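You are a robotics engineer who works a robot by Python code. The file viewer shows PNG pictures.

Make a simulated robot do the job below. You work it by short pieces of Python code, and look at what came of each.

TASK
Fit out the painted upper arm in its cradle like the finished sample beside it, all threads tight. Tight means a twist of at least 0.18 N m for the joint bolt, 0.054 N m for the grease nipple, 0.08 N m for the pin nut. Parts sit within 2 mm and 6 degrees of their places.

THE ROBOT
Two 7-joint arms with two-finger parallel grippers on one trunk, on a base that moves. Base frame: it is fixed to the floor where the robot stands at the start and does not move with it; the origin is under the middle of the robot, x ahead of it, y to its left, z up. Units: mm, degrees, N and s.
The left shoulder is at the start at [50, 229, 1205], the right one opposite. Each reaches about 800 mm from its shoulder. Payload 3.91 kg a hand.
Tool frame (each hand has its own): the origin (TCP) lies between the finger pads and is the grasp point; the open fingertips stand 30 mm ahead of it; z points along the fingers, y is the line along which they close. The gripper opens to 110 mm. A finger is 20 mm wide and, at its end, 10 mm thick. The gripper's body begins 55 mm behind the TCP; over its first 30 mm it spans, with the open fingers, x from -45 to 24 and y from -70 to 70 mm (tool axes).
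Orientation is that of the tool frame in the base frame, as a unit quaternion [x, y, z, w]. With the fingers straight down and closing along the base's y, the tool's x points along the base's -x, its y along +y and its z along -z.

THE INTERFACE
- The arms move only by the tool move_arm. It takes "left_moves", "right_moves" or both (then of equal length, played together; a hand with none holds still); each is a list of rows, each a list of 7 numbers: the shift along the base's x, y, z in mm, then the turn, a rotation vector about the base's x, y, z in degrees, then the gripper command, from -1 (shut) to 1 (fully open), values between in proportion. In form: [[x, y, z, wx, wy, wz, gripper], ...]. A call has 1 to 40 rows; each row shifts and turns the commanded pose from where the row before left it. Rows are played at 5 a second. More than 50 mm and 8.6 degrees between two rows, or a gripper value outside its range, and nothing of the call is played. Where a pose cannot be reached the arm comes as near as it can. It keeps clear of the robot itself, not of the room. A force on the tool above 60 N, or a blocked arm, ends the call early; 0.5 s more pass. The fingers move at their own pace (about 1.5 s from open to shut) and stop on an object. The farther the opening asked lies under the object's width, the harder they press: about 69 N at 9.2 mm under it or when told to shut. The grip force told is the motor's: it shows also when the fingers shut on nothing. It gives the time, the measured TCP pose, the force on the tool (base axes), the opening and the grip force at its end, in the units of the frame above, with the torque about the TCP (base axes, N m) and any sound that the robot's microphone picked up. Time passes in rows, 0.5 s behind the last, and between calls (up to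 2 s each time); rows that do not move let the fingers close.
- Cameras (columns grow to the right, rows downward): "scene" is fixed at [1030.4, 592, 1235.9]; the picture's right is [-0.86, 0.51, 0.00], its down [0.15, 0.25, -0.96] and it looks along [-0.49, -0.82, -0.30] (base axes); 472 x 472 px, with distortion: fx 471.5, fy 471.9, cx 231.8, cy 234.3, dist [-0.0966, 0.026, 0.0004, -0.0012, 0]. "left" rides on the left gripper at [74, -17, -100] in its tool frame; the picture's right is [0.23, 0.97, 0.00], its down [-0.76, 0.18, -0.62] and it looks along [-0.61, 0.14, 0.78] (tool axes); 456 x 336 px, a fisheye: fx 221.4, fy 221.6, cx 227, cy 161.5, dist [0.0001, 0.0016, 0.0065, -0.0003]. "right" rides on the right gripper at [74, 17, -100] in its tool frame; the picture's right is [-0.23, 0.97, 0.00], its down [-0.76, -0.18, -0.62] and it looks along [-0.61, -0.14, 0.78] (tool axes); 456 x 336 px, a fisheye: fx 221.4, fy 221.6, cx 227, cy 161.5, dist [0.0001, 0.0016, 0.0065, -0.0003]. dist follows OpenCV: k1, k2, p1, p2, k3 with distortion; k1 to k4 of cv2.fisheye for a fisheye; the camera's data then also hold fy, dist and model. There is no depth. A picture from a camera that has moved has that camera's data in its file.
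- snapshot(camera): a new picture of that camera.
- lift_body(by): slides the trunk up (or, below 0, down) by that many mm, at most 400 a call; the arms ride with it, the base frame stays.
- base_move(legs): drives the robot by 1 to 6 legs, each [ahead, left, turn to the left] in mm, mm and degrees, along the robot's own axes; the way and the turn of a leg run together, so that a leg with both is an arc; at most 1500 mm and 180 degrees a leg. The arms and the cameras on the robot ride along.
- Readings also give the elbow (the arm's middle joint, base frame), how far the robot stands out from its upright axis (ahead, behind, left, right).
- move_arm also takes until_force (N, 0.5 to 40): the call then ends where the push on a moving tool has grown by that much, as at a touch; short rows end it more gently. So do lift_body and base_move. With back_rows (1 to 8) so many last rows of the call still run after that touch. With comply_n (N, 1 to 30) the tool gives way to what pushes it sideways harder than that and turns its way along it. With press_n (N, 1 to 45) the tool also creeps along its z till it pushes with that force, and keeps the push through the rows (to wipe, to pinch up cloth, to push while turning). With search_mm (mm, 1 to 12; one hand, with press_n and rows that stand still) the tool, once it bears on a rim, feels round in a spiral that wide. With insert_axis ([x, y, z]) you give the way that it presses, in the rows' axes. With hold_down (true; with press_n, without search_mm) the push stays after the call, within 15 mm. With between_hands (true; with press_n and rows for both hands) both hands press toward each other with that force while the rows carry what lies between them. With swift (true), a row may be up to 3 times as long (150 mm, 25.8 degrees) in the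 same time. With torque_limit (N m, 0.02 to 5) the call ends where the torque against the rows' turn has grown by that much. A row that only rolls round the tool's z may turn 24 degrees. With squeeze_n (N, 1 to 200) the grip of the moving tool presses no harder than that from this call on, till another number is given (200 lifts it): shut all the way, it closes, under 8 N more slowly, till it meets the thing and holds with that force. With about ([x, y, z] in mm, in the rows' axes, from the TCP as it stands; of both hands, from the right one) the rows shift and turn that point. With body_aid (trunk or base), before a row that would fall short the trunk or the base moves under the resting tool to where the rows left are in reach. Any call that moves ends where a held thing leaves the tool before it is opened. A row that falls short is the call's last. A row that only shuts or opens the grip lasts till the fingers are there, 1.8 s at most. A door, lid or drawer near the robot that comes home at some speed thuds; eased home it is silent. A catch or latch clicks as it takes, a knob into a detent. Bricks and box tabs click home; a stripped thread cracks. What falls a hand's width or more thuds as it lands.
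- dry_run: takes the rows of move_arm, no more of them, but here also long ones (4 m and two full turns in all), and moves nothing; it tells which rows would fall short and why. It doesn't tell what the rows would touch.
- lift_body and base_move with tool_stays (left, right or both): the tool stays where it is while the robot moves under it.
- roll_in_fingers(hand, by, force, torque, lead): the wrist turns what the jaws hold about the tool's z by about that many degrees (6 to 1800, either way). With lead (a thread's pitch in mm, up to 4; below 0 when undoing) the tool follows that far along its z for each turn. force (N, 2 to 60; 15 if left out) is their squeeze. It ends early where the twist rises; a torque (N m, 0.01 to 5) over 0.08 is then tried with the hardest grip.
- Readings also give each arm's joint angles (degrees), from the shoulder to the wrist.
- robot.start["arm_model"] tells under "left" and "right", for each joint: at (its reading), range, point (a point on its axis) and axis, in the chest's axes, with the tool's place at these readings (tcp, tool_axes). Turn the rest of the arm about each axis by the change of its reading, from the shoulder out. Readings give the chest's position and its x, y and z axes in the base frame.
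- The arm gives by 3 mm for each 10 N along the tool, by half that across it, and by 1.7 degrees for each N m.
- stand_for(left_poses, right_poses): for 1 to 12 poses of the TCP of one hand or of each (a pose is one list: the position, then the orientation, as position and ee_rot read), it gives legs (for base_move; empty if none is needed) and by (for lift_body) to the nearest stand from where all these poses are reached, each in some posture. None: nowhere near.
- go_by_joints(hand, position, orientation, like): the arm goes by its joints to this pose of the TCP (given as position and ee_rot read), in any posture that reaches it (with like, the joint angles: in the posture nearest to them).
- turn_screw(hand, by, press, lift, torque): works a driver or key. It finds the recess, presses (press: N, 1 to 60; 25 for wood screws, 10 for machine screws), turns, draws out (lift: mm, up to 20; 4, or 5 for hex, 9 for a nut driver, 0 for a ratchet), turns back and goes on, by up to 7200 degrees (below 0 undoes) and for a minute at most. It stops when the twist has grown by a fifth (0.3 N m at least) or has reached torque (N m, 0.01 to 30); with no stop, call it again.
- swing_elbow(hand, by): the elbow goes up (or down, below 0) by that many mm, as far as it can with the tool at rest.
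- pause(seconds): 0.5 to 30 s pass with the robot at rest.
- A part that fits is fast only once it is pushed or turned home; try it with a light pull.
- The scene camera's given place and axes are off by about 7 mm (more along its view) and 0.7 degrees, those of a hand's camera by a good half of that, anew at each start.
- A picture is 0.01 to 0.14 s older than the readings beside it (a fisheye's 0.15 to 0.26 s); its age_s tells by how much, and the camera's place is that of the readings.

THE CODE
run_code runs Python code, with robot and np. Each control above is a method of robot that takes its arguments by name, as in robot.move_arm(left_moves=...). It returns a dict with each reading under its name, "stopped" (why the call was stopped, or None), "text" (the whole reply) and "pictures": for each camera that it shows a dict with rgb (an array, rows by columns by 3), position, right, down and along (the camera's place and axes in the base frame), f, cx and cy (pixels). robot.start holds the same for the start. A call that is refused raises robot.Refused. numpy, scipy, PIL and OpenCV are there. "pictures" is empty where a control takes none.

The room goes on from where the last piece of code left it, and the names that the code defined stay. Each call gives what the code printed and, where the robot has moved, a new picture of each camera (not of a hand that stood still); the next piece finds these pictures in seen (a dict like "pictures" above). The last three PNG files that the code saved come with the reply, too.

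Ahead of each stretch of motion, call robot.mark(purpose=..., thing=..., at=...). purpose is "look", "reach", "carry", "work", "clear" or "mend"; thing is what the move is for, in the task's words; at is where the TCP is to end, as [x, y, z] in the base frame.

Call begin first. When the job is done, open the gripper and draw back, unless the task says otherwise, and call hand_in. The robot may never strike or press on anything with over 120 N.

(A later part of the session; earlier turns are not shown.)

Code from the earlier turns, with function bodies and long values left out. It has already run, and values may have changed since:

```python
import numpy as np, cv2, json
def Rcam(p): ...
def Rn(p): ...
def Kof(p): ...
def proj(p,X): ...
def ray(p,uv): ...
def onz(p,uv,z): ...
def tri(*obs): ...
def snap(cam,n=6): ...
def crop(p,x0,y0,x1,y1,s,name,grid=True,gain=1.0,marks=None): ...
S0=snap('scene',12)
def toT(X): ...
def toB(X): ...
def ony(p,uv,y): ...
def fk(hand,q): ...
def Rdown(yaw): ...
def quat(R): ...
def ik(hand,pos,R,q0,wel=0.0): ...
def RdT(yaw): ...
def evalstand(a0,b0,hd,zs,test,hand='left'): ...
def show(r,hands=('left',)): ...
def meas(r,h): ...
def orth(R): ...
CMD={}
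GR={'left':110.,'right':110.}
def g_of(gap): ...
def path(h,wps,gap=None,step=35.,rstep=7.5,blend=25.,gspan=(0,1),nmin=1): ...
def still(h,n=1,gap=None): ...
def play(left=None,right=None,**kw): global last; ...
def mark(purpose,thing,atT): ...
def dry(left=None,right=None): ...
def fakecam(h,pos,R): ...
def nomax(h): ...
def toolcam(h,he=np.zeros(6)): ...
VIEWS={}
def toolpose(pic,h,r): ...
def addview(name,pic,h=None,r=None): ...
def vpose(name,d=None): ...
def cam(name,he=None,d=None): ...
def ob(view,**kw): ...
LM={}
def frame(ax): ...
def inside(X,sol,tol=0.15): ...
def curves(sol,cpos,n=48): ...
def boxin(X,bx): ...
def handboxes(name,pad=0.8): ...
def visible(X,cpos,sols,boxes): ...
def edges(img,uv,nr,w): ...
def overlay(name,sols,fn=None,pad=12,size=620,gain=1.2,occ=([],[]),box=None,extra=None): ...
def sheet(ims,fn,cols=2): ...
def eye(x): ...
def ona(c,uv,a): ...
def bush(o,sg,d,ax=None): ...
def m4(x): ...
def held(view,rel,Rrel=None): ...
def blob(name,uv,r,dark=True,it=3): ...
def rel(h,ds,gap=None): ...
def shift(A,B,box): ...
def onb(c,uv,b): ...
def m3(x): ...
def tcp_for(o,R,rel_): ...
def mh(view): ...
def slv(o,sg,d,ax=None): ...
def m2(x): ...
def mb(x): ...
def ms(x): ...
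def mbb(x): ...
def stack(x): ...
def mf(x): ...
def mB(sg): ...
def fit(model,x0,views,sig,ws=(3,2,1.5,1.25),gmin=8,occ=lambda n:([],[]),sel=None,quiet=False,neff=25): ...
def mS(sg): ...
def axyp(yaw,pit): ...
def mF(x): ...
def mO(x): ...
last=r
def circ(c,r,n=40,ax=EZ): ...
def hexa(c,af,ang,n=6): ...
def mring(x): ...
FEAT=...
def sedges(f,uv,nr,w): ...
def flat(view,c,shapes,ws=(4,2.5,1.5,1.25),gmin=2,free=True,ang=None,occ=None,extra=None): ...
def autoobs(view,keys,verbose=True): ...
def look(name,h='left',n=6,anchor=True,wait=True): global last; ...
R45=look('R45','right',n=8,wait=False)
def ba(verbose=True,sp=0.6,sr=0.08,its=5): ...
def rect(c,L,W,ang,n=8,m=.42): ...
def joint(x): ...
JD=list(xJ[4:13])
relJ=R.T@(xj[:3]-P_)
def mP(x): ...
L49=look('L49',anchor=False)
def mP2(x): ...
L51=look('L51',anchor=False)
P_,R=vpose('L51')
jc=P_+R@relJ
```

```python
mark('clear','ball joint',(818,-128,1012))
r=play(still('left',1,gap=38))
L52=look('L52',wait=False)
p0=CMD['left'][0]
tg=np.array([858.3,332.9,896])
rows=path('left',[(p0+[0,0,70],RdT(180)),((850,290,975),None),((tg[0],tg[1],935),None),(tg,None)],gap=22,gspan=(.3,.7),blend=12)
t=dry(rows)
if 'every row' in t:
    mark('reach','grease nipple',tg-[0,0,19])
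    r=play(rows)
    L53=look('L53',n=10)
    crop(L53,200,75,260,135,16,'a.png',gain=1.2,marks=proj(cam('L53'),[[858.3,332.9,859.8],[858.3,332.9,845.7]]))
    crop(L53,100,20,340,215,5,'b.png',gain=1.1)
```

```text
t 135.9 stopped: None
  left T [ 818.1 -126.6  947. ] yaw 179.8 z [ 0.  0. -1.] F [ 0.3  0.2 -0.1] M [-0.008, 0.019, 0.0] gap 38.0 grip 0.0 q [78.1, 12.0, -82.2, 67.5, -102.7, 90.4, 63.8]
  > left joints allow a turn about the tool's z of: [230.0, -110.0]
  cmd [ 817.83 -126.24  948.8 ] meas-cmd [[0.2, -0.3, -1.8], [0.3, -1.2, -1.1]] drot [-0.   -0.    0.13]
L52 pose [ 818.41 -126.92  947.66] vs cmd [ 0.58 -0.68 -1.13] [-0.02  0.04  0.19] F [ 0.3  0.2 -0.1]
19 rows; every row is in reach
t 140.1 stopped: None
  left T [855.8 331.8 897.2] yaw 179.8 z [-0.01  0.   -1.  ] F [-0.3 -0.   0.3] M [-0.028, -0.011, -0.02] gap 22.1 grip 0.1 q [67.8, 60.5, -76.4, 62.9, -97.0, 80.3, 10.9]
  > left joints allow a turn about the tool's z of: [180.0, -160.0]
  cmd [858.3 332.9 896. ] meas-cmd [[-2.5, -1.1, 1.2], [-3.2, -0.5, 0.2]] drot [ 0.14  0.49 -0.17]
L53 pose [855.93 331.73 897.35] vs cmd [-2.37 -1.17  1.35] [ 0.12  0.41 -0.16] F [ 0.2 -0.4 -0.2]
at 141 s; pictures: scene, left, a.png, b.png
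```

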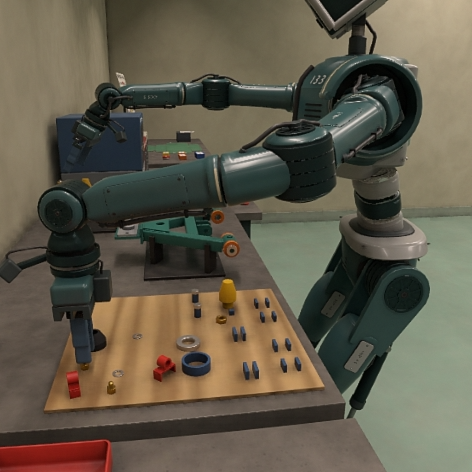

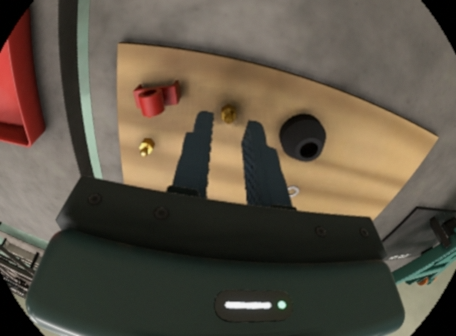

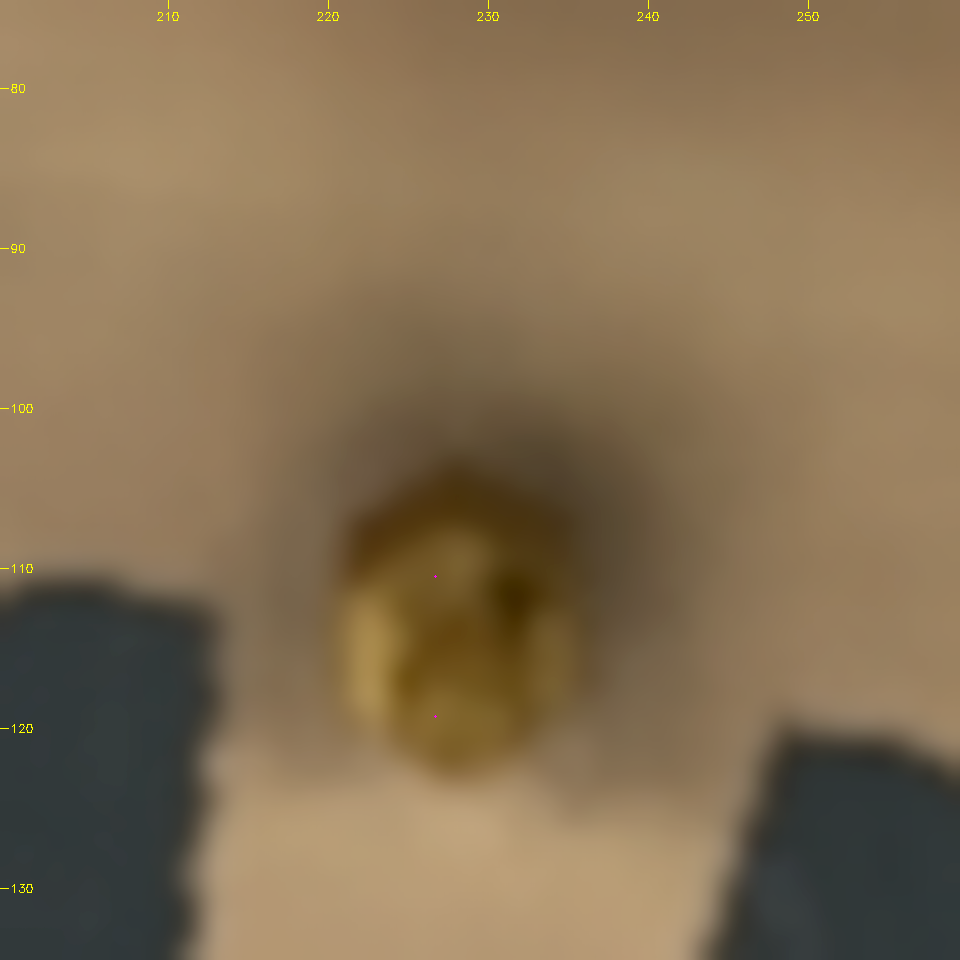

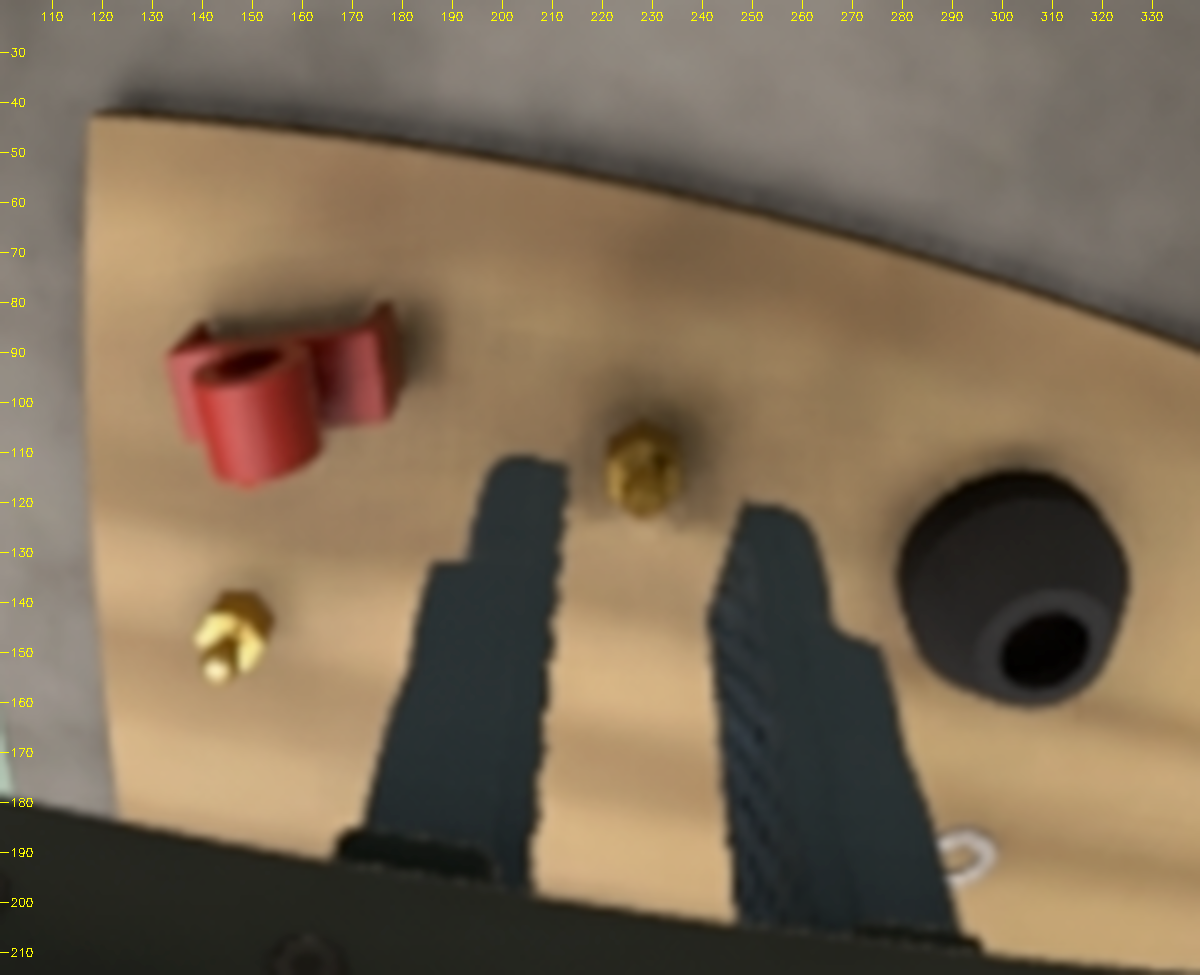

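```python
ob('L53',board_fl=(117.4,42.9),nip1=(228.2,119.0),nip2=(142.8,153.2),boot=(308.7,149.4))
ob('S0',nip1=(84.0,360.0),nip2=(110.5,382.8),boot=(92.4,331.4))
ob('L33',nip1=(14.5,165.0),nip2=(55.3,207.0));ob('L37',nip1=(18.7,96.4),nip2=(47.8,146.7),boot=(12.8,47.4))
autoobs('L53',['washer1'])
crop(L53,420,120,456,156,16,'b.png',marks=proj(cam('L53'),LM['board fr']))
ba(1)
for k in ('nip1','nip2','boot','washer1','washer2','board fl'): print(k,LM[k])
FEAT['brass']=lambda im:-100*(im[...,2]+3)/(im[...,0]+3)
from scipy.spatial import ConvexHull
def hexpts(c,af,ang,z0,z1):
    a=np.radians(ang+30+60*np.arange(6));v=np.c_[np.cos(a),np.sin(a),np.zeros(6)]*af/np.sqrt(3)
    return np.vstack([np.array(c)+v+[0,0,z0],np.array(c)+v+[0,0,z1]])
_g=np.random.RandomState(0).randn(400,3);SPH=_g/np.linalg.norm(_g,axis=1)[:,None]
def hullfit(views,model,x0,sig,feat,ws=(2.5,1.5,1.25,1),gmin=1.5,quiet=False,ok=None):
    """model(x)->3D point cloud whose projected convex hull is the outline"""
    x0=np.array(x0,float);x=x0.copy();sig=np.array(sig,float);Cs={v:cam(v) for v in views};F={v:FEAT[feat](Cs[v]['rgb'].astype(float)) for v in views}
    def hull(x,v):
        uv=proj(Cs[v],model(x));h=ConvexHull(uv);return uv[h.vertices],h.equations
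    for w in ws:
        T={}
        for v in views:
            V_,_=hull(x,v);Q=[];N=[];acc=0
            for p,q in zip(V_,np.roll(V_,-1,0)):
                L=np.linalg.norm(q-p);t=(q-p)/max(L,1e-9)
                for s in np.arange(acc,L,1.0): Q.append(p+t*s);N.append([t[1],-t[0]])
                acc=(acc-L)%1.0
            Q=np.array(Q);N=np.array(N);d,g=sedges(F[v],Q,N,w);m=g>max(gmin,.3*np.median(g))
            if ok is not None: m&=ok(v,Q)
            T[v]=Q[m]+N[m]*d[m,None]
        def data(x):
            o=[]
            for v in views:
                E=hull(x,v)[1];o.append((T[v]@E[:,:2].T+E[:,2]).max(1))
            return np.concatenate(o)
        for it in range(4):
            e=data(x);J=np.array([(data(x+np.eye(len(x))[k]*sig[k]*3e-2)-e)/3e-2 for k in range(len(x))]).T
            ww=1/.5/np.sqrt(1+(e/(.35*w))**2);A=np.vstack([J*ww[:,None],np.eye(len(x))]);x=x+np.linalg.lstsq(A,np.r_[-e*ww,-(x-x0)/sig],rcond=None)[0]*sig
    if not quiet: print('hull',x.round(2),'sd',(np.sqrt(np.diag(np.linalg.inv(A.T@A)))*sig).round(2),'n',[len(T[v]) for v in views],'med %.2f'%np.median(np.abs(data(x))))
    return x
def hullshow(v,pts_,size=400,pad=6,gain=1.3):
    C=cam(v);uv=proj(C,pts_);m=(uv.min(0)+uv.max(0))/2;hw=int((uv.max(0)-uv.min(0)).max()/2+pad);x0,y0=int(m[0]-hw),int(m[1]-hw)
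    im=overlay(v,[circ((0,0,-5000),1,4)],box=(x0,y0,2*hw),size=size,gain=gain);s=size/(2*hw)
    cv2.polylines(im,[np.round((uv[ConvexHull(uv).vertices]-[x0,y0]+.5)*s-.5).astype(np.int32)],True,(255,0,255),1);return im
def nipple(x):
    c=np.array(x[:3]);return np.vstack([hexpts(c,x[4],x[3],0,x[5]),c+[0,0,x[6]]+SPH*x[7]])
xn1=hullfit(['L53'],nipple,list(LM['nip1'][:2])+[845.7,43,11,7,14.3,3.3],[1,1,.05,15,.5,1,.3,.3],'brass')
for a0 in (0,20,40): xn2=hullfit(['L53'],nipple,list(LM['nip2'][:2])+[845.7,a0,11,7,14.3,3.3],[1,1,.05,15,.5,1,.3,.3],'brass')
sheet([hullshow('L53',nipple(xn1)),hullshow('L53',nipple(xn2)),hullshow('S0',nipple(xn1)),hullshow('S0',nipple(xn2)),hullshow('L37',nipple(xn1)),hullshow('L37',nipple(xn2))],'a.png',3)
print(vpose('L53')[0])
```

```text
L53 washer1 [-1.  -1.1] [np.float64(8.25), np.float64(4.25)] err 0.09 frac 0.54 REJ
scene [ 5.53  1.33 -1.04  0.51  0.05 -0.13] +- [1.61 1.23 1.91 0.1  0.14 0.08]
left [ 0.87 -0.67 -1.45 -0.27 -0.36  0.44] +- [0.48 0.3  0.79 0.09 0.1  0.07]
right [-6.46 -3.77  1.52 -0.2  -0.17  0.01] +- [1.34 1.34 1.56 0.13 0.16 0.12]
finger [-0.14  1.42 -0.02]
F   rms 0.30  [(6, [-0.6, -0.6])]
nip1 [858.63 332.37 860.07]
nip2 [815.07 393.81 860.46]
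boot [853.4  269.09 870.05]
washer1 [786.66 249.57 847.16]
washer2 [809.9  352.43 847.22]
board fl [898.49 421.18 846.33]
hull [858.35 331.81 845.7   55.28  10.68   6.88  14.08   2.78] sd [0.18 0.09 0.05 2.64 0.21 0.68 0.28 0.19] n [47] med 0.16
hull [814.04 393.92 845.7   -7.74  10.94   7.05  14.36   3.4 ] sd [0.26 0.15 0.05 4.52 0.31 0.96 0.29 0.19] n [32] med 0.26
hull [813.91 394.   845.7   27.01  11.16   7.08  14.33   3.34] sd [0.25 0.17 0.05 4.22 0.3  0.92 0.29 0.2 ] n [36] med 0.29
hull [813.84 394.05 845.7   33.22  11.14   7.12  14.34   3.38] sd [0.27 0.17 0.05 4.11 0.3  0.95 0.28 0.2 ] n [38] med 0.31
[855.67 331.97 897.15]
at 141 s; pictures: b.png, a.png
```

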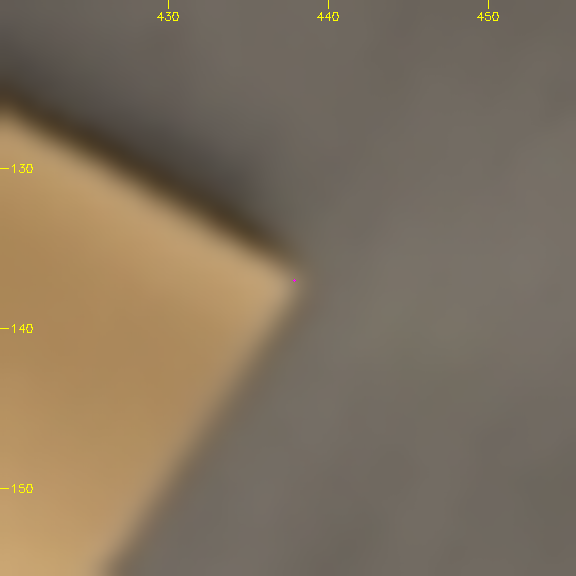

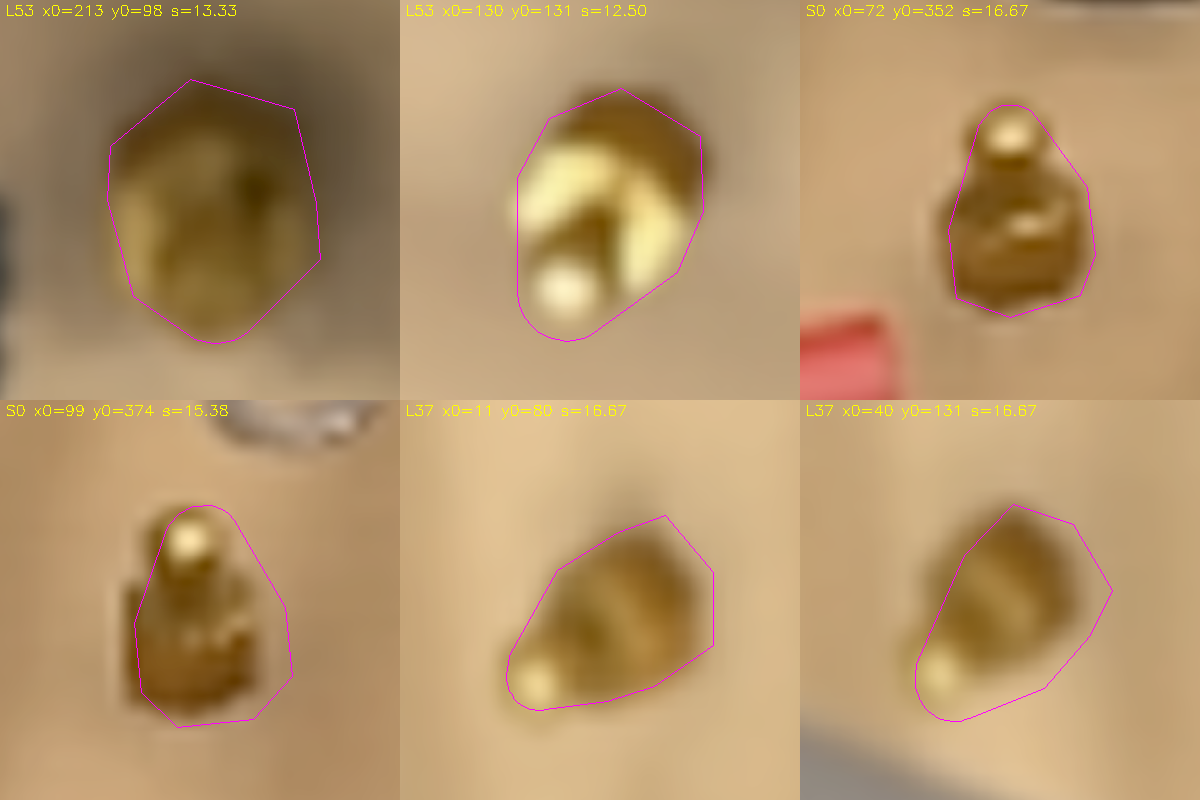

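```python
ob('L53',board_fr=(438.6,136.9))
CMD['left'][0]=vpose('L53')[0]
r=play(path('left',[((858.5,332.1,886),RdT(195)),((858.5,332.1,877.8),None)],step=10,blend=3),until_force=4)
L54=look('L54',n=10)
P_,R=vpose('L54');print('tip',P_+R@[0,0,30])
crop(L54,200,95,260,155,16,'a.png',gain=1.3,marks=proj(cam('L54'),[P_+R@[0,0,z] for z in (31.5,24.5,17.3)]))
xn1=hullfit(['L54'],nipple,[858.6,332.1,846.3,45,10.5,6.8,13.8,3],[1,1,.05,10,.5,1,.3,.3],'brass')
```

```text
t 142.2 stopped: None
  left T [859.7 333.1 876.5] yaw -164.9 z [ 0.  0. -1.] F [-0.5  1.3  0.1] M [0.008, -0.019, -0.01] gap 22.1 grip 0.1 q [65.7, 58.7, -76.0, 60.0, -97.3, 77.7, 25.1]
  > left joints allow a turn about the tool's z of: [190.0, -140.0]
  cmd [858.5 332.1 877.8] meas-cmd [[1.2, 1.0, -1.3], [0.8, -0.1, -1.5]] drot [ 0.04 -0.11  0.09]
L54 pose [859.03 331.95 876.73] vs cmd [ 0.53 -0.15 -1.07] [-0.01 -0.09  0.13] F [0.2 0.3 0.2]
tip [859.07 331.94 846.73]
hull [859.12 332.81 846.3   43.12  11.58   8.06  13.78   2.99] sd [0.16 0.11 0.05 2.3  0.2  0.59 0.27 0.19] n [52] med 0.25
at 143 s; pictures: scene, left, a.png
```

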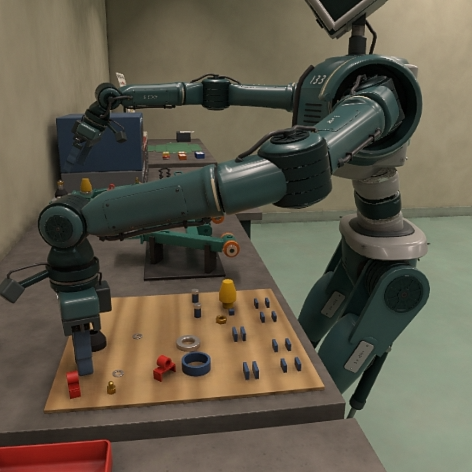

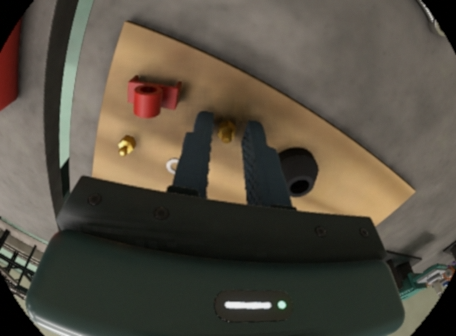

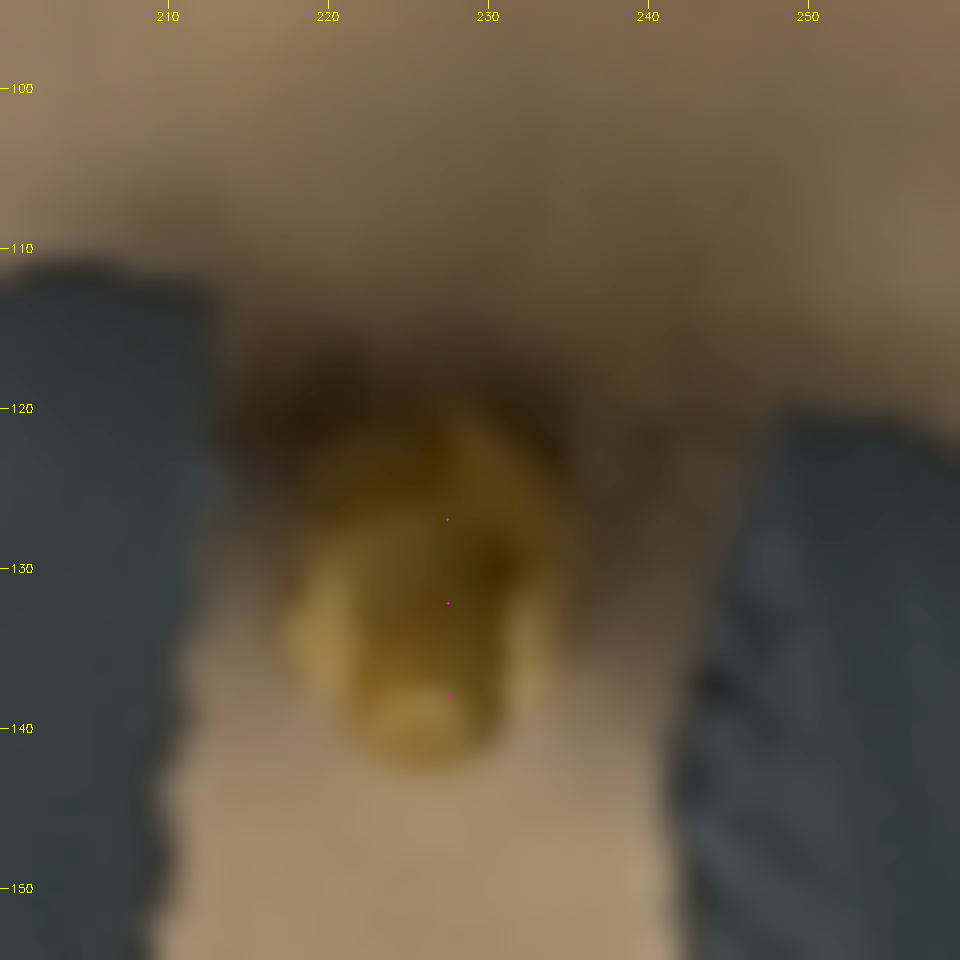

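```python
r=play(rel('left',[(0,.5,1.8)])+still('left',1,gap=0),squeeze_n=25)
L55=look('L55',n=10)
P_,R=vpose('L55');print('tip',P_+R@[0,0,30]);hN=P_[2]-846.3
crop(L55,200,95,260,155,12,'a.png',gain=1.3,marks=proj(cam('L55'),[P_+R@[0,0,hN-z] for z in (0,7,14)]))
if 8<last['left_finger_gap']<13:
    tg=np.array([598.1,-2.2,928.5+hN+7])
    rows=path('left',[(P_+[0,0,50],None),((640,40,1000),RdT(180)),((tg[0],tg[1],tg[2]+25),None),(tg,None)],step=32,blend=14)
    t=dry(rows)
    if 'every row' in t:
        mark('carry','grease nipple',tg-[0,0,7])
        r=play(rows)
        L56=look('L56',n=10);S56=snap('scene',10);addview('S56',S56)
        P_,R=vpose('L56')
        sheet([overlay('L56',[circ(LM['nipL'],6.5),circ(LM['nipL'],2.5,16),circ(P_+R@[0,0,hN],5.5,12)],box=(180,80,100),gain=1.4),overlay('S56',[circ(LM['nipL'],6.5),circ(P_+R@[0,0,hN],5.5,12)],pad=14,gain=1.4)],'b.png')
```

```text
t 144.1 stopped: None
  left T [859.4 333.  878. ] yaw -164.9 z [ 0.  0. -1.] F [-0.   1.2  0.4] M [-0.002, 0.032, 0.0] gap 10.0 grip 30.9 q [65.9, 58.8, -76.0, 60.1, -97.3, 77.9, 25.0]
  > left joints allow a turn about the tool's z of: [190.0, -140.0]
  cmd [859.03 332.45 878.53] meas-cmd [[0.4, 0.5, -0.5], [0.5, -0.0, -0.3]] drot [ 0.04 -0.11  0.09]
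L55 pose [859.54 333.29 878.69] vs cmd [0.51 0.84 0.16] [ 0.   -0.13  0.15] F [-0.6 -0.   0.2]
tip [859.6  333.29 848.69]
18 rows; every row is in reach
t 148.6 stopped: None
  left T [598.9  -3.6 969.3] yaw -179.7 z [ 0.01 -0.01 -1.  ] F [-0.7  0.3 -0.1] M [-0.005, -0.013, 0.03] gap 10.0 grip 31.0 q [71.2, 43.0, -80.9, 134.1, -103.0, 96.3, 98.8]
  > left joints allow a turn about the tool's z of: [270.0, -80.0]
  cmd [598.1   -2.2  967.89] meas-cmd [[0.8, -1.4, 1.4], [0.4, -1.6, 0.9]] drot [-0.41 -0.31  0.3 ]
L56 pose [598.27  -3.76 969.15] vs cmd [ 0.17 -1.56  1.26] [-0.38 -0.32  0.25] F [-0.5 -0.2 -0.2]
at 149 s; pictures: scene, left, a.png, b.png
```

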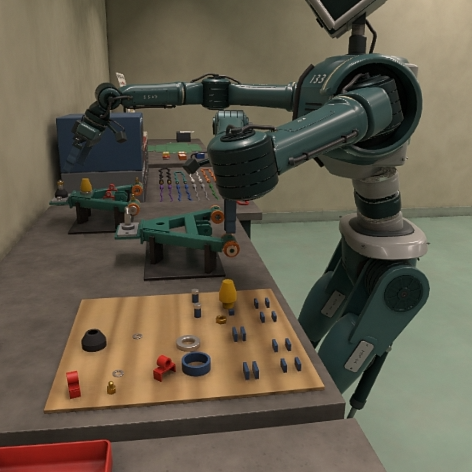

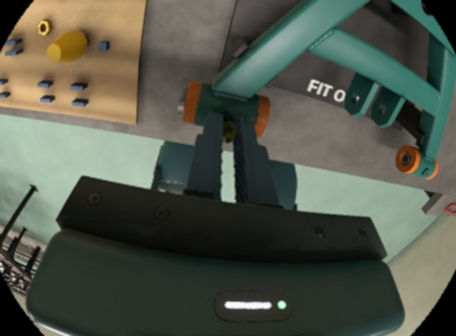

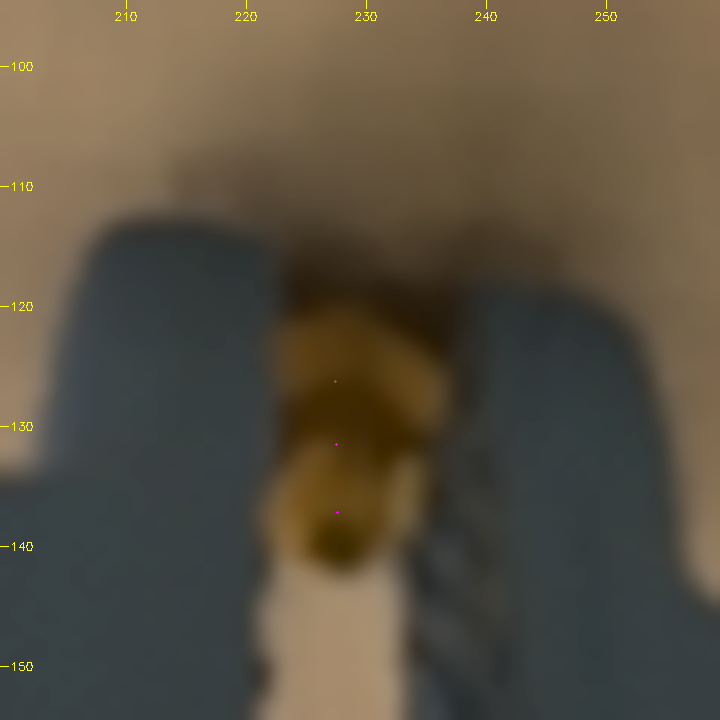

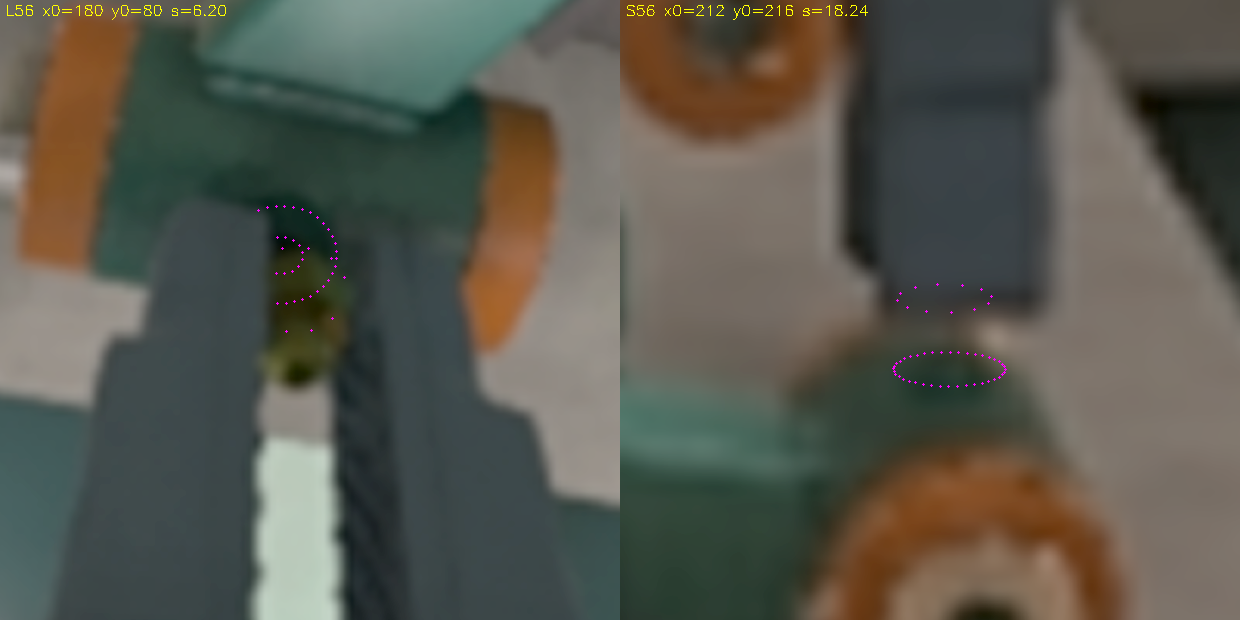

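```python
def stack(x):
    c=np.array(x[:3]);e=np.array([x[3],1,0]);t=x[4]
    return [(c,e,[(-21.95-t,16.7),(-21.95,16.7),(-21.95,17.1),(21.95,17.1),(21.95,16.7),(21.95+t,16.7)],[])]
for v in ('L18','L22','L43'):
    c=LM['nipR'] if v=='L43' else LM['nipL']
    xe=fit(stack,[c[0],c[1],c[2]-18.6,0,8.4],[v],[1,1,.5,.01,.2],gmin=6);print('   rel. to hole',(xe[:3]-c).round(2))
xe=fit(stack,[598.1,-2.2,909.9,0,8.4],['L56'],[1.5,1.5,.3,.01,.2],gmin=5)
autoobs('L56',['nut','bump top','bolt1','bolt2'])
P_,R=vpose('L56');relN=np.array([-.7,0,hN]);print('nipple base',P_+R@relN)
overlay('L56',stack(xe),'a.png',size=900,gain=1.4)
```

```text
fit [598.7   -3.22 910.92   0.     8.62] sd [0.07 0.07 0.24 0.   0.1 ] n {'L18': 188} med px 0.27
   rel. to hole [  0.57  -1.   -17.75]
fit [598.7   -3.47 910.71   0.     8.5 ] sd [0.08 0.09 0.24 0.   0.1 ] n {'L22': 197} med px 0.25
   rel. to hole [  0.57  -1.26 -17.97]
fit [ 598.24 -254.11  909.67   -0.01    8.49] sd [0.12 0.11 0.43 0.   0.13] n {'L43': 196} med px 0.29
   rel. to hole [  0.1   -0.95 -18.06]
fit [599.43  -2.26 910.08   0.     8.75] sd [0.15 0.09 0.26 0.   0.11] n {'L56': 147} med px 0.24
L56 nut [0.  0.6] [np.float64(4.86)] err 0.06 frac 1.00 
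L56 bump top [0.2 0.4] [np.float64(8.92)] err 0.11 frac 0.70 REJ
nipple base [597.75  -3.98 936.76]
at 149 s; pictures: a.png
```

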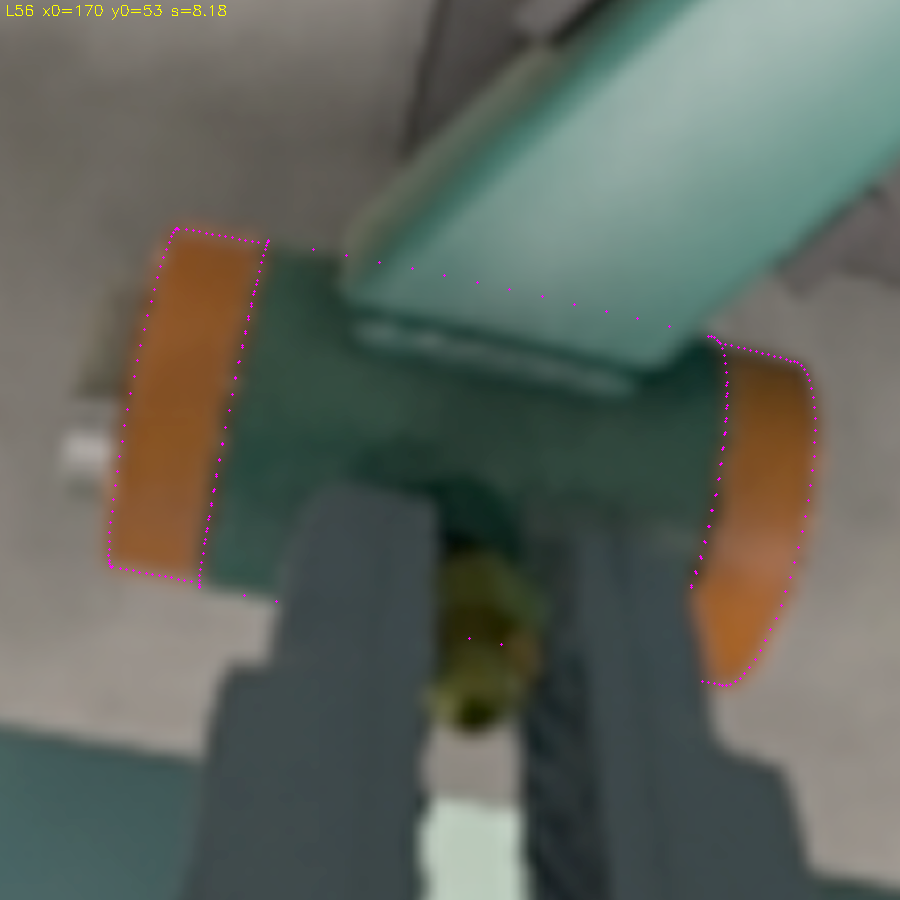

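```python
tg=np.array([598.9+.7,-2.3,928.5+hN])
mark('carry','grease nipple',tg)
r=play(path('left',[(tg+[0,0,5],RdT(180))],nmin=1)+rel('left',[(0,0,-2.5),(0,0,-2),(0,0,-1.5),(0,0,-1.5),(0,0,-1.5),(0,0,-1.5)]),until_force=4)
L57=look('L57',n=10)
xe=fit(stack,[599,-2.2,909.9,0,8.6],['L57'],[1.5,1.5,.3,.01,.2],gmin=5)
P_,R=vpose('L57');print('nipple base',P_+R@relN)
overlay('L57',stack(xe),'a.png',size=900,gain=1.4)
```

```text
t 150.1 stopped: stopped in row 2 (left hand): the force on the tool changed by as much as was asked; the commanded pose now lies on the row's line, as far along as the tool got
  left T [597.4  -1.5 965.8] yaw -179.6 z [-0.  0. -1.] F [ 0.  -1.2  0. ] M [-0.004, 0.009, 0.0] gap 10.0 grip 31.1 q [72.4, 43.2, -82.3, 133.7, -102.4, 95.6, 98.5]
  > left joints allow a turn about the tool's z of: [270.0, -80.0]
  > stopped in row 2 (left hand): the force on the tool changed by as much as was asked; the commanded pose now lies on the row's line, as far along as the tool got
  cmd [599.6   -2.3  955.39] meas-cmd [[-2.2, 0.8, 10.4], [-0.8, 0.8, 10.8]] drot [0.11 0.02 0.41]
  re-anchored [598.07  -1.51 966.02]
L57 pose [598.56  -1.27 965.56] vs cmd [ 0.49  0.24 -0.45] [ 0.08 -0.01  0.31] F [-1.8 -3.3 -1.1]
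fit [598.1   -1.07 910.1    0.     8.79] sd [0.16 0.09 0.27 0.   0.11] n {'L57': 133} med px 0.29
nipple base [597.87  -1.23 933.17]
at 151 s; pictures: scene, a.png
```

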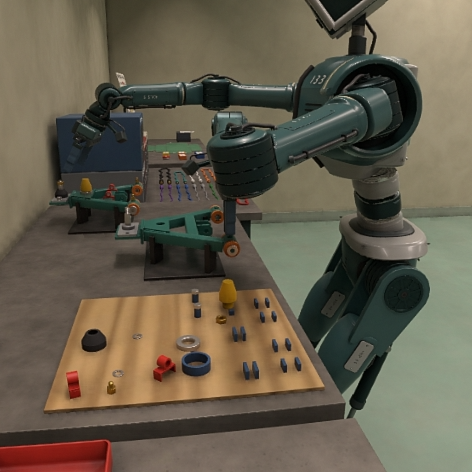

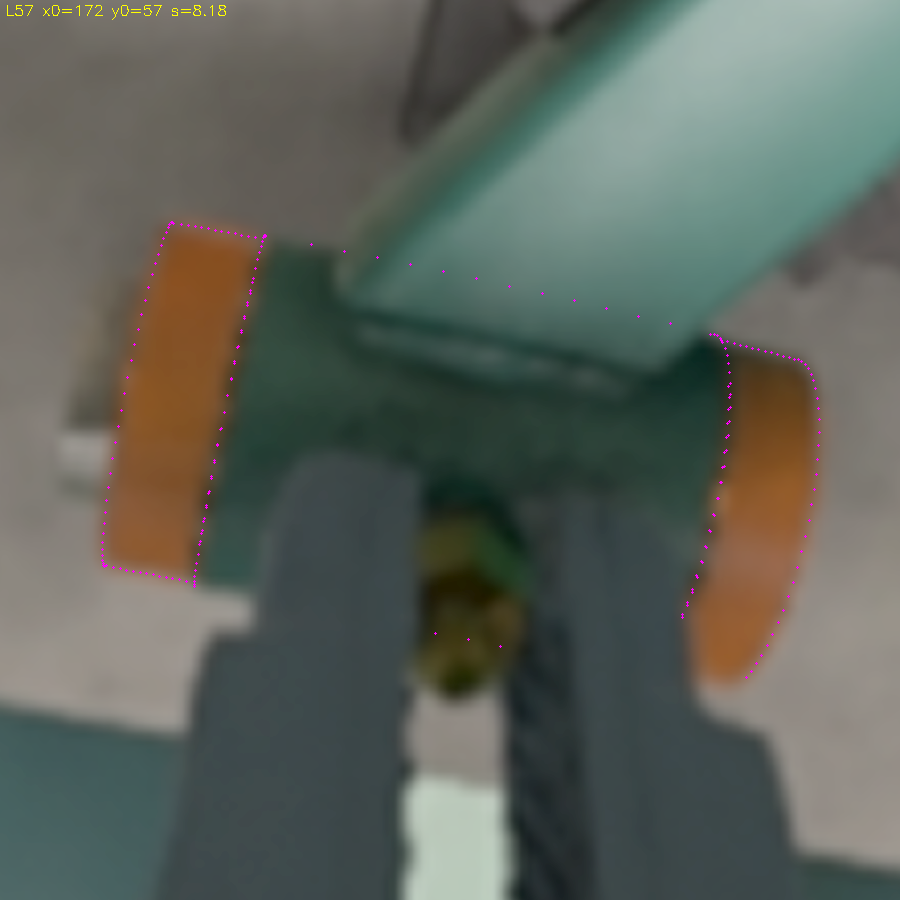

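```python
mark('work','grease nipple',(598.3,-2,961))
r=play(rel('left',[(-.5,-1.2,0)])+rel('left',[(0,0,0,0,0,-20)]*9),press_n=3,torque_limit=0.12)
L58=look('L58',n=8);S58=snap('scene',10);addview('S58',S58)
crop(L58,180,80,280,180,8,'a.png',gain=1.4)
crop(S58,212,216,250,254,18,'b.png',gain=1.4)
```

```text
t 153.1 stopped: None
  left T [597.9  -2.6 965.4] yaw -0.1 z [-0. -0. -1.] F [-1.3  0.8  1.2] M [0.04, 0.06, -0.02] gap 10.0 grip 31.3 q [79.5, 43.7, -89.8, 133.9, -100.3, 90.0, -80.6]
  > left joints allow a turn about the tool's z of: [90.0, -260.0]
  cmd [598.06  -2.47 965.56] meas-cmd [[-0.2, -0.1, -0.2], [-0.7, 0.9, -0.1]] drot [-0.05  0.08 -0.37]
  re-anchored [597.61  -2.06 965.44]
L58 pose [597.87  -1.85 965.42] vs cmd [ 0.25  0.21 -0.02] [-0.01  0.15 -0.32] F [-2.3  0.3 -0.7]
at 154 s; pictures: scene, left, a.png, b.png
```

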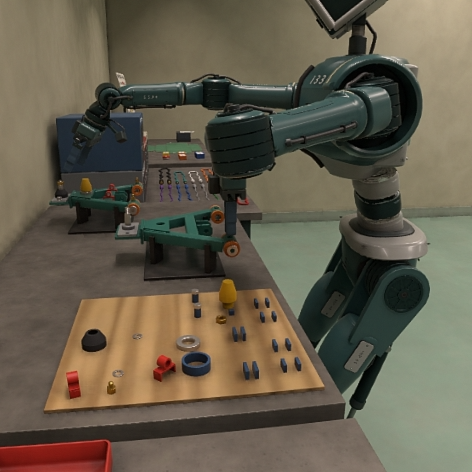

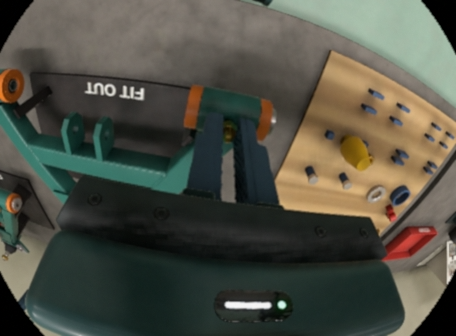

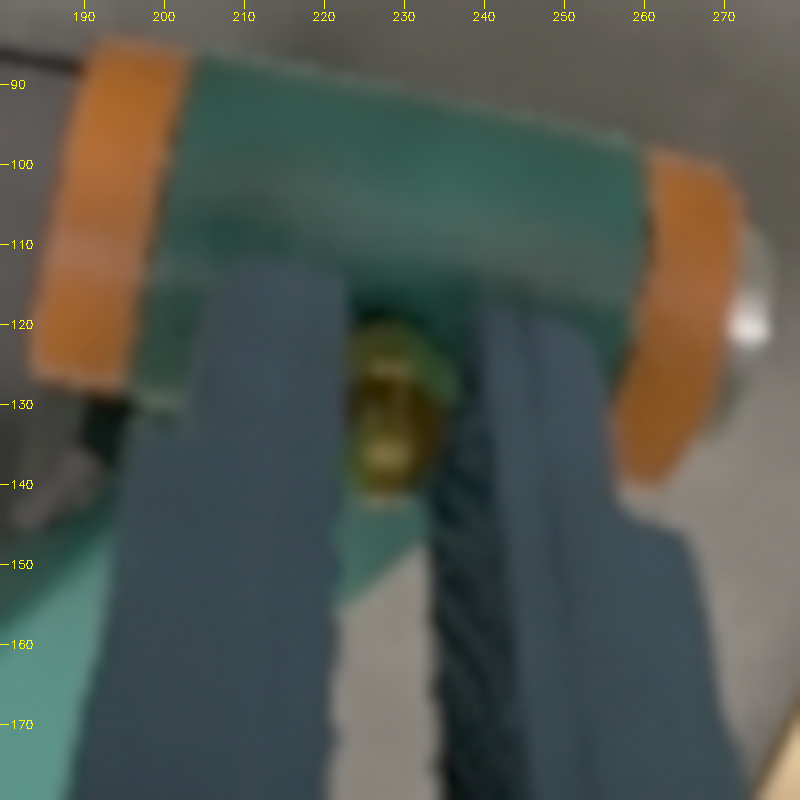

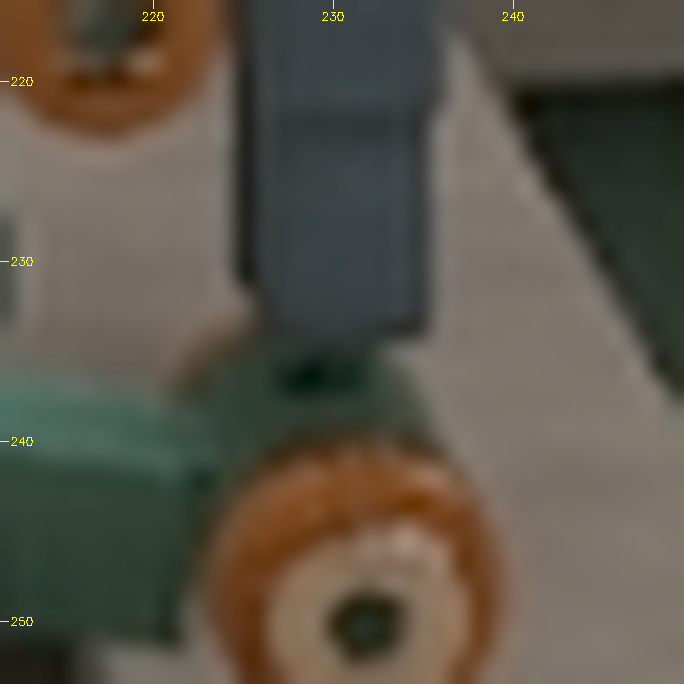

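```python
xe=fit(stack,[598,-2.2,909.9,0,8.6],['L58'],[1.5,1.5,.3,.01,.2],gmin=5);P_,R=vpose('L58');print('nipple base',P_+R@relN)
def roll(**kw):
    global last
    r=robot.roll_in_fingers(hand='left',**kw);last=r;show(r)
    print('  other keys',{k:v for k,v in r.items() if k not in robot.start and k not in('text','pictures') and 'joints allow' not in k})
    m,Ra,Rb=meas(r,'left');CMD['left']=[m.mean(0),orth(Ra+Rb)];GR['left']=r['left_finger_gap'];return r
r=roll(by=360,force=15,torque=0.07,lead=1.0)
L59=look('L59',n=10);S59=snap('scene',10);addview('S59',S59)
crop(L59,180,80,280,180,8,'a.png',gain=1.4)
crop(S59,212,216,250,254,18,'b.png',gain=1.4)
```

```text
fit [598.32  -2.05 910.28  -0.01   8.82] sd [0.17 0.08 0.26 0.   0.11] n {'L58': 135} med px 0.32
nipple base [598.48  -1.9  933.02]
t 177.1 stopped: None
  left T [599.3  -1.2 964.8] yaw -0.3 z [ 0.   -0.01 -1.  ] F [-0.2  0.5  0.1] M [0.008, -0.019, 0.01] gap 17.0 grip 0.0 q [70.3, 43.5, -80.2, 134.1, -103.2, 96.3, -82.4]
  > fingers rolled: 360.0
  > strokes: 3
  other keys {'left_mean force': [0.07, 0.22, 0.15], 'right_mean force': [0.07, -0.26, 0.09], 'fingers rolled': 360.0, 'strokes': 3}
L59 pose [598.97  -1.49 965.6 ] vs cmd [0.4  0.12 0.27] [0.02 0.02 0.01] F [-0.1  0.1  0. ]
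at 178 s; pictures: scene, left, a.png, b.png
```

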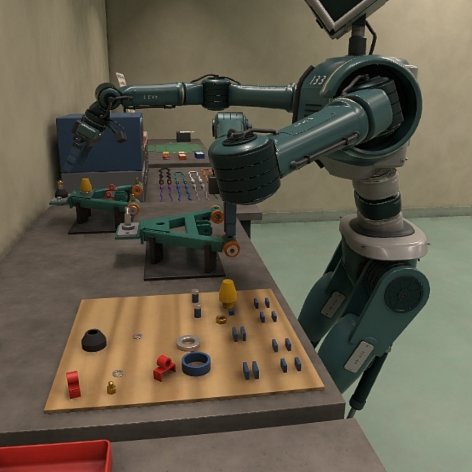

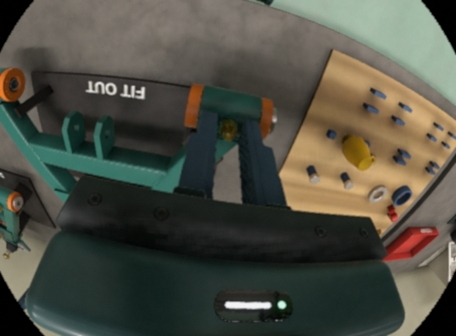

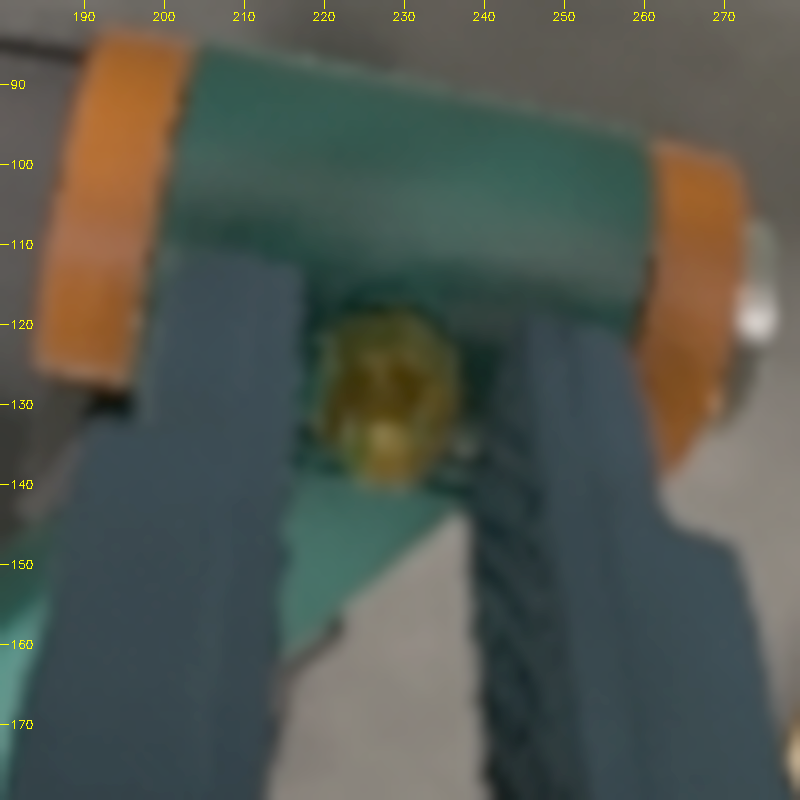

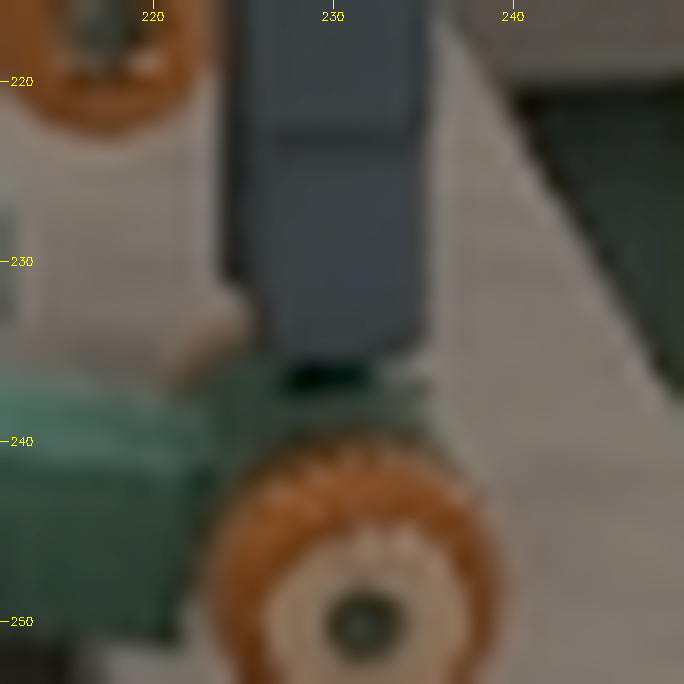

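```python
print('eye',shift(L58,L59,(183,80,215,108)),shift(L58,L59,(245,92,280,116)),'ball',shift(L58,L59,(224,133,232,145)))
FEAT['brass2']=lambda im:im[...,0]+.3*im[...,1]-1.3*im[...,2]
for v in ('L58','L59'):
    xe=fit(stack,[598,-2.2,909.9,0,8.6],[v],[1.5,1.5,.3,.01,.2],gmin=5)
    im=VIEWS[v]['pic']['rgb'].astype(float);f=FEAT['brass2'](im)
    d,g=sedges(f,np.array([[227.,141.5],[228,141.5],[229,141.5]]),np.tile([0,1.],(3,1)),3);d2,g2=sedges(f,np.array([[227.,119],[228,119],[229,119]]),np.tile([0,-1.],(3,1)),3)
    print(v,'ball end',141.5+d,'hex near end',119-d2)
    for zb in (928.5,930.5,932.5):
        uv=proj(cam(v),nipple([xe[0],xe[1],zb,0,11,7,13.8,3.0]));print('   base',zb,'->',uv[:,1].min().round(2),uv[:,1].max().round(2))
```

```text
eye [0.13 0.1 ] [ 0.89 -0.53] ball [ 0.19 -2.16]
fit [598.32  -2.05 910.28  -0.01   8.82] sd [0.17 0.08 0.26 0.   0.11] n {'L58': 135} med px 0.32
L58 ball end [142.73 142.67 142.55] hex near end [119.57 119.46 119.48]
   base 928.5 -> 116.24 138.43
   base 930.5 -> 117.55 140.09
   base 932.5 -> 118.89 141.79
fit [598.56  -1.87 910.25  -0.01   8.92] sd [0.16 0.08 0.27 0.   0.1 ] n {'L59': 115} med px 0.30
L59 ball end [140.12 140.16 140.18] hex near end [118.37 118.13 117.96]
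   base 928.5 -> 114.89 137.08
   base 930.5 -> 116.2 138.74
   base 932.5 -> 117.53 140.43
at 178 s; pictures: none, as the robot has not moved
```

```python
mark('work','grease nipple',(598.5,-1.8,961.5))
r=roll(by=1800,force=15,torque=0.08,lead=1.0)
print(r['text'])
L60=look('L60',n=10);S60=snap('scene',10);addview('S60',S60)
crop(L60,180,80,280,180,8,'a.png',gain=1.4)
crop(S60,212,216,250,254,18,'b.png',gain=1.4)
```

```text
t 217.3 stopped: the twist at the wrist rose to the torque asked for
  left T [598.6  -2.1 964.3] yaw 63.2 z [-0.   -0.01 -1.  ] F [ 0.3 -0.4 -0.5] M [0.002, 0.022, 0.0] gap 17.8 grip 0.2 q [61.6, 42.3, -71.4, 134.1, -106.1, 102.4, -21.0]
  > fingers rolled: 536.0
  > strokes: 5
  > stopped: the twist at the wrist rose to the torque asked for
  other keys {'left_mean force': [-0.05, 0.2, -0.04], 'right_mean force': [0.13, 0.1, -0.1], 'fingers rolled': 536.0, 'strokes': 5}
time_s: 217.3
left_position: [553.4, -228.1, 964.3]
left_ee_rot: [-0.35, 0.937, -0.005, -0.006]
left_wrist_force: [0.1, -0.5, -0.5]
left_mean force: [-0.05, 0.2, -0.04]
left_ft_torque: [0.01, 0.02, 0.0]
left_finger_gap: 17.8
left_finger_force: 0.2
left_joint angles: [61.6, 42.3, -71.4, 134.1, -106.1, 102.4, -21.0]
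left_elbow: [674.9, 42.6, 1091.1]
right_position: [744.7, -727.5, 1046.4]
right_ee_rot: [0.251, 0.933, -0.068, 0.249]
right_wrist_force: [-0.1, 0.5, -0.7]
right_mean force: [0.13, 0.1, -0.1]
right_ft_torque: [0.02, 0.02, 0.03]
right_finger_gap: 110.1
right_finger_force: 0.1
right_joint angles: [92.9, 17.9, -95.3, 42.8, -98.0, 61.8, -153.2]
right_elbow: [365.7, -623.9, 1213.0]
trunk travel left (down, up): [-421.0, 82.0]
robot x, y, heading: [223.8, -180.0, -31.3]
stands out: [752.0, 295.0, 490.0, 367.0]
chest position: [227.2, -178.9, 1201.2]
chest axes: [[0.853, -0.522, 0.0], [0.522, 0.853, 0.0], [0.0, 0.0, 1.0]]
fingers rolled: 536.0
strokes: 5
stopped: the twist at the wrist rose to the torque asked for
L60 pose [599.04  -1.48 964.52] vs cmd [ 0.64  0.06 -0.05] [ 0.01 -0.01 -0.04] F [1.1 0.2 0.2]
at 218 s; pictures: scene, left, a.png, b.png
```

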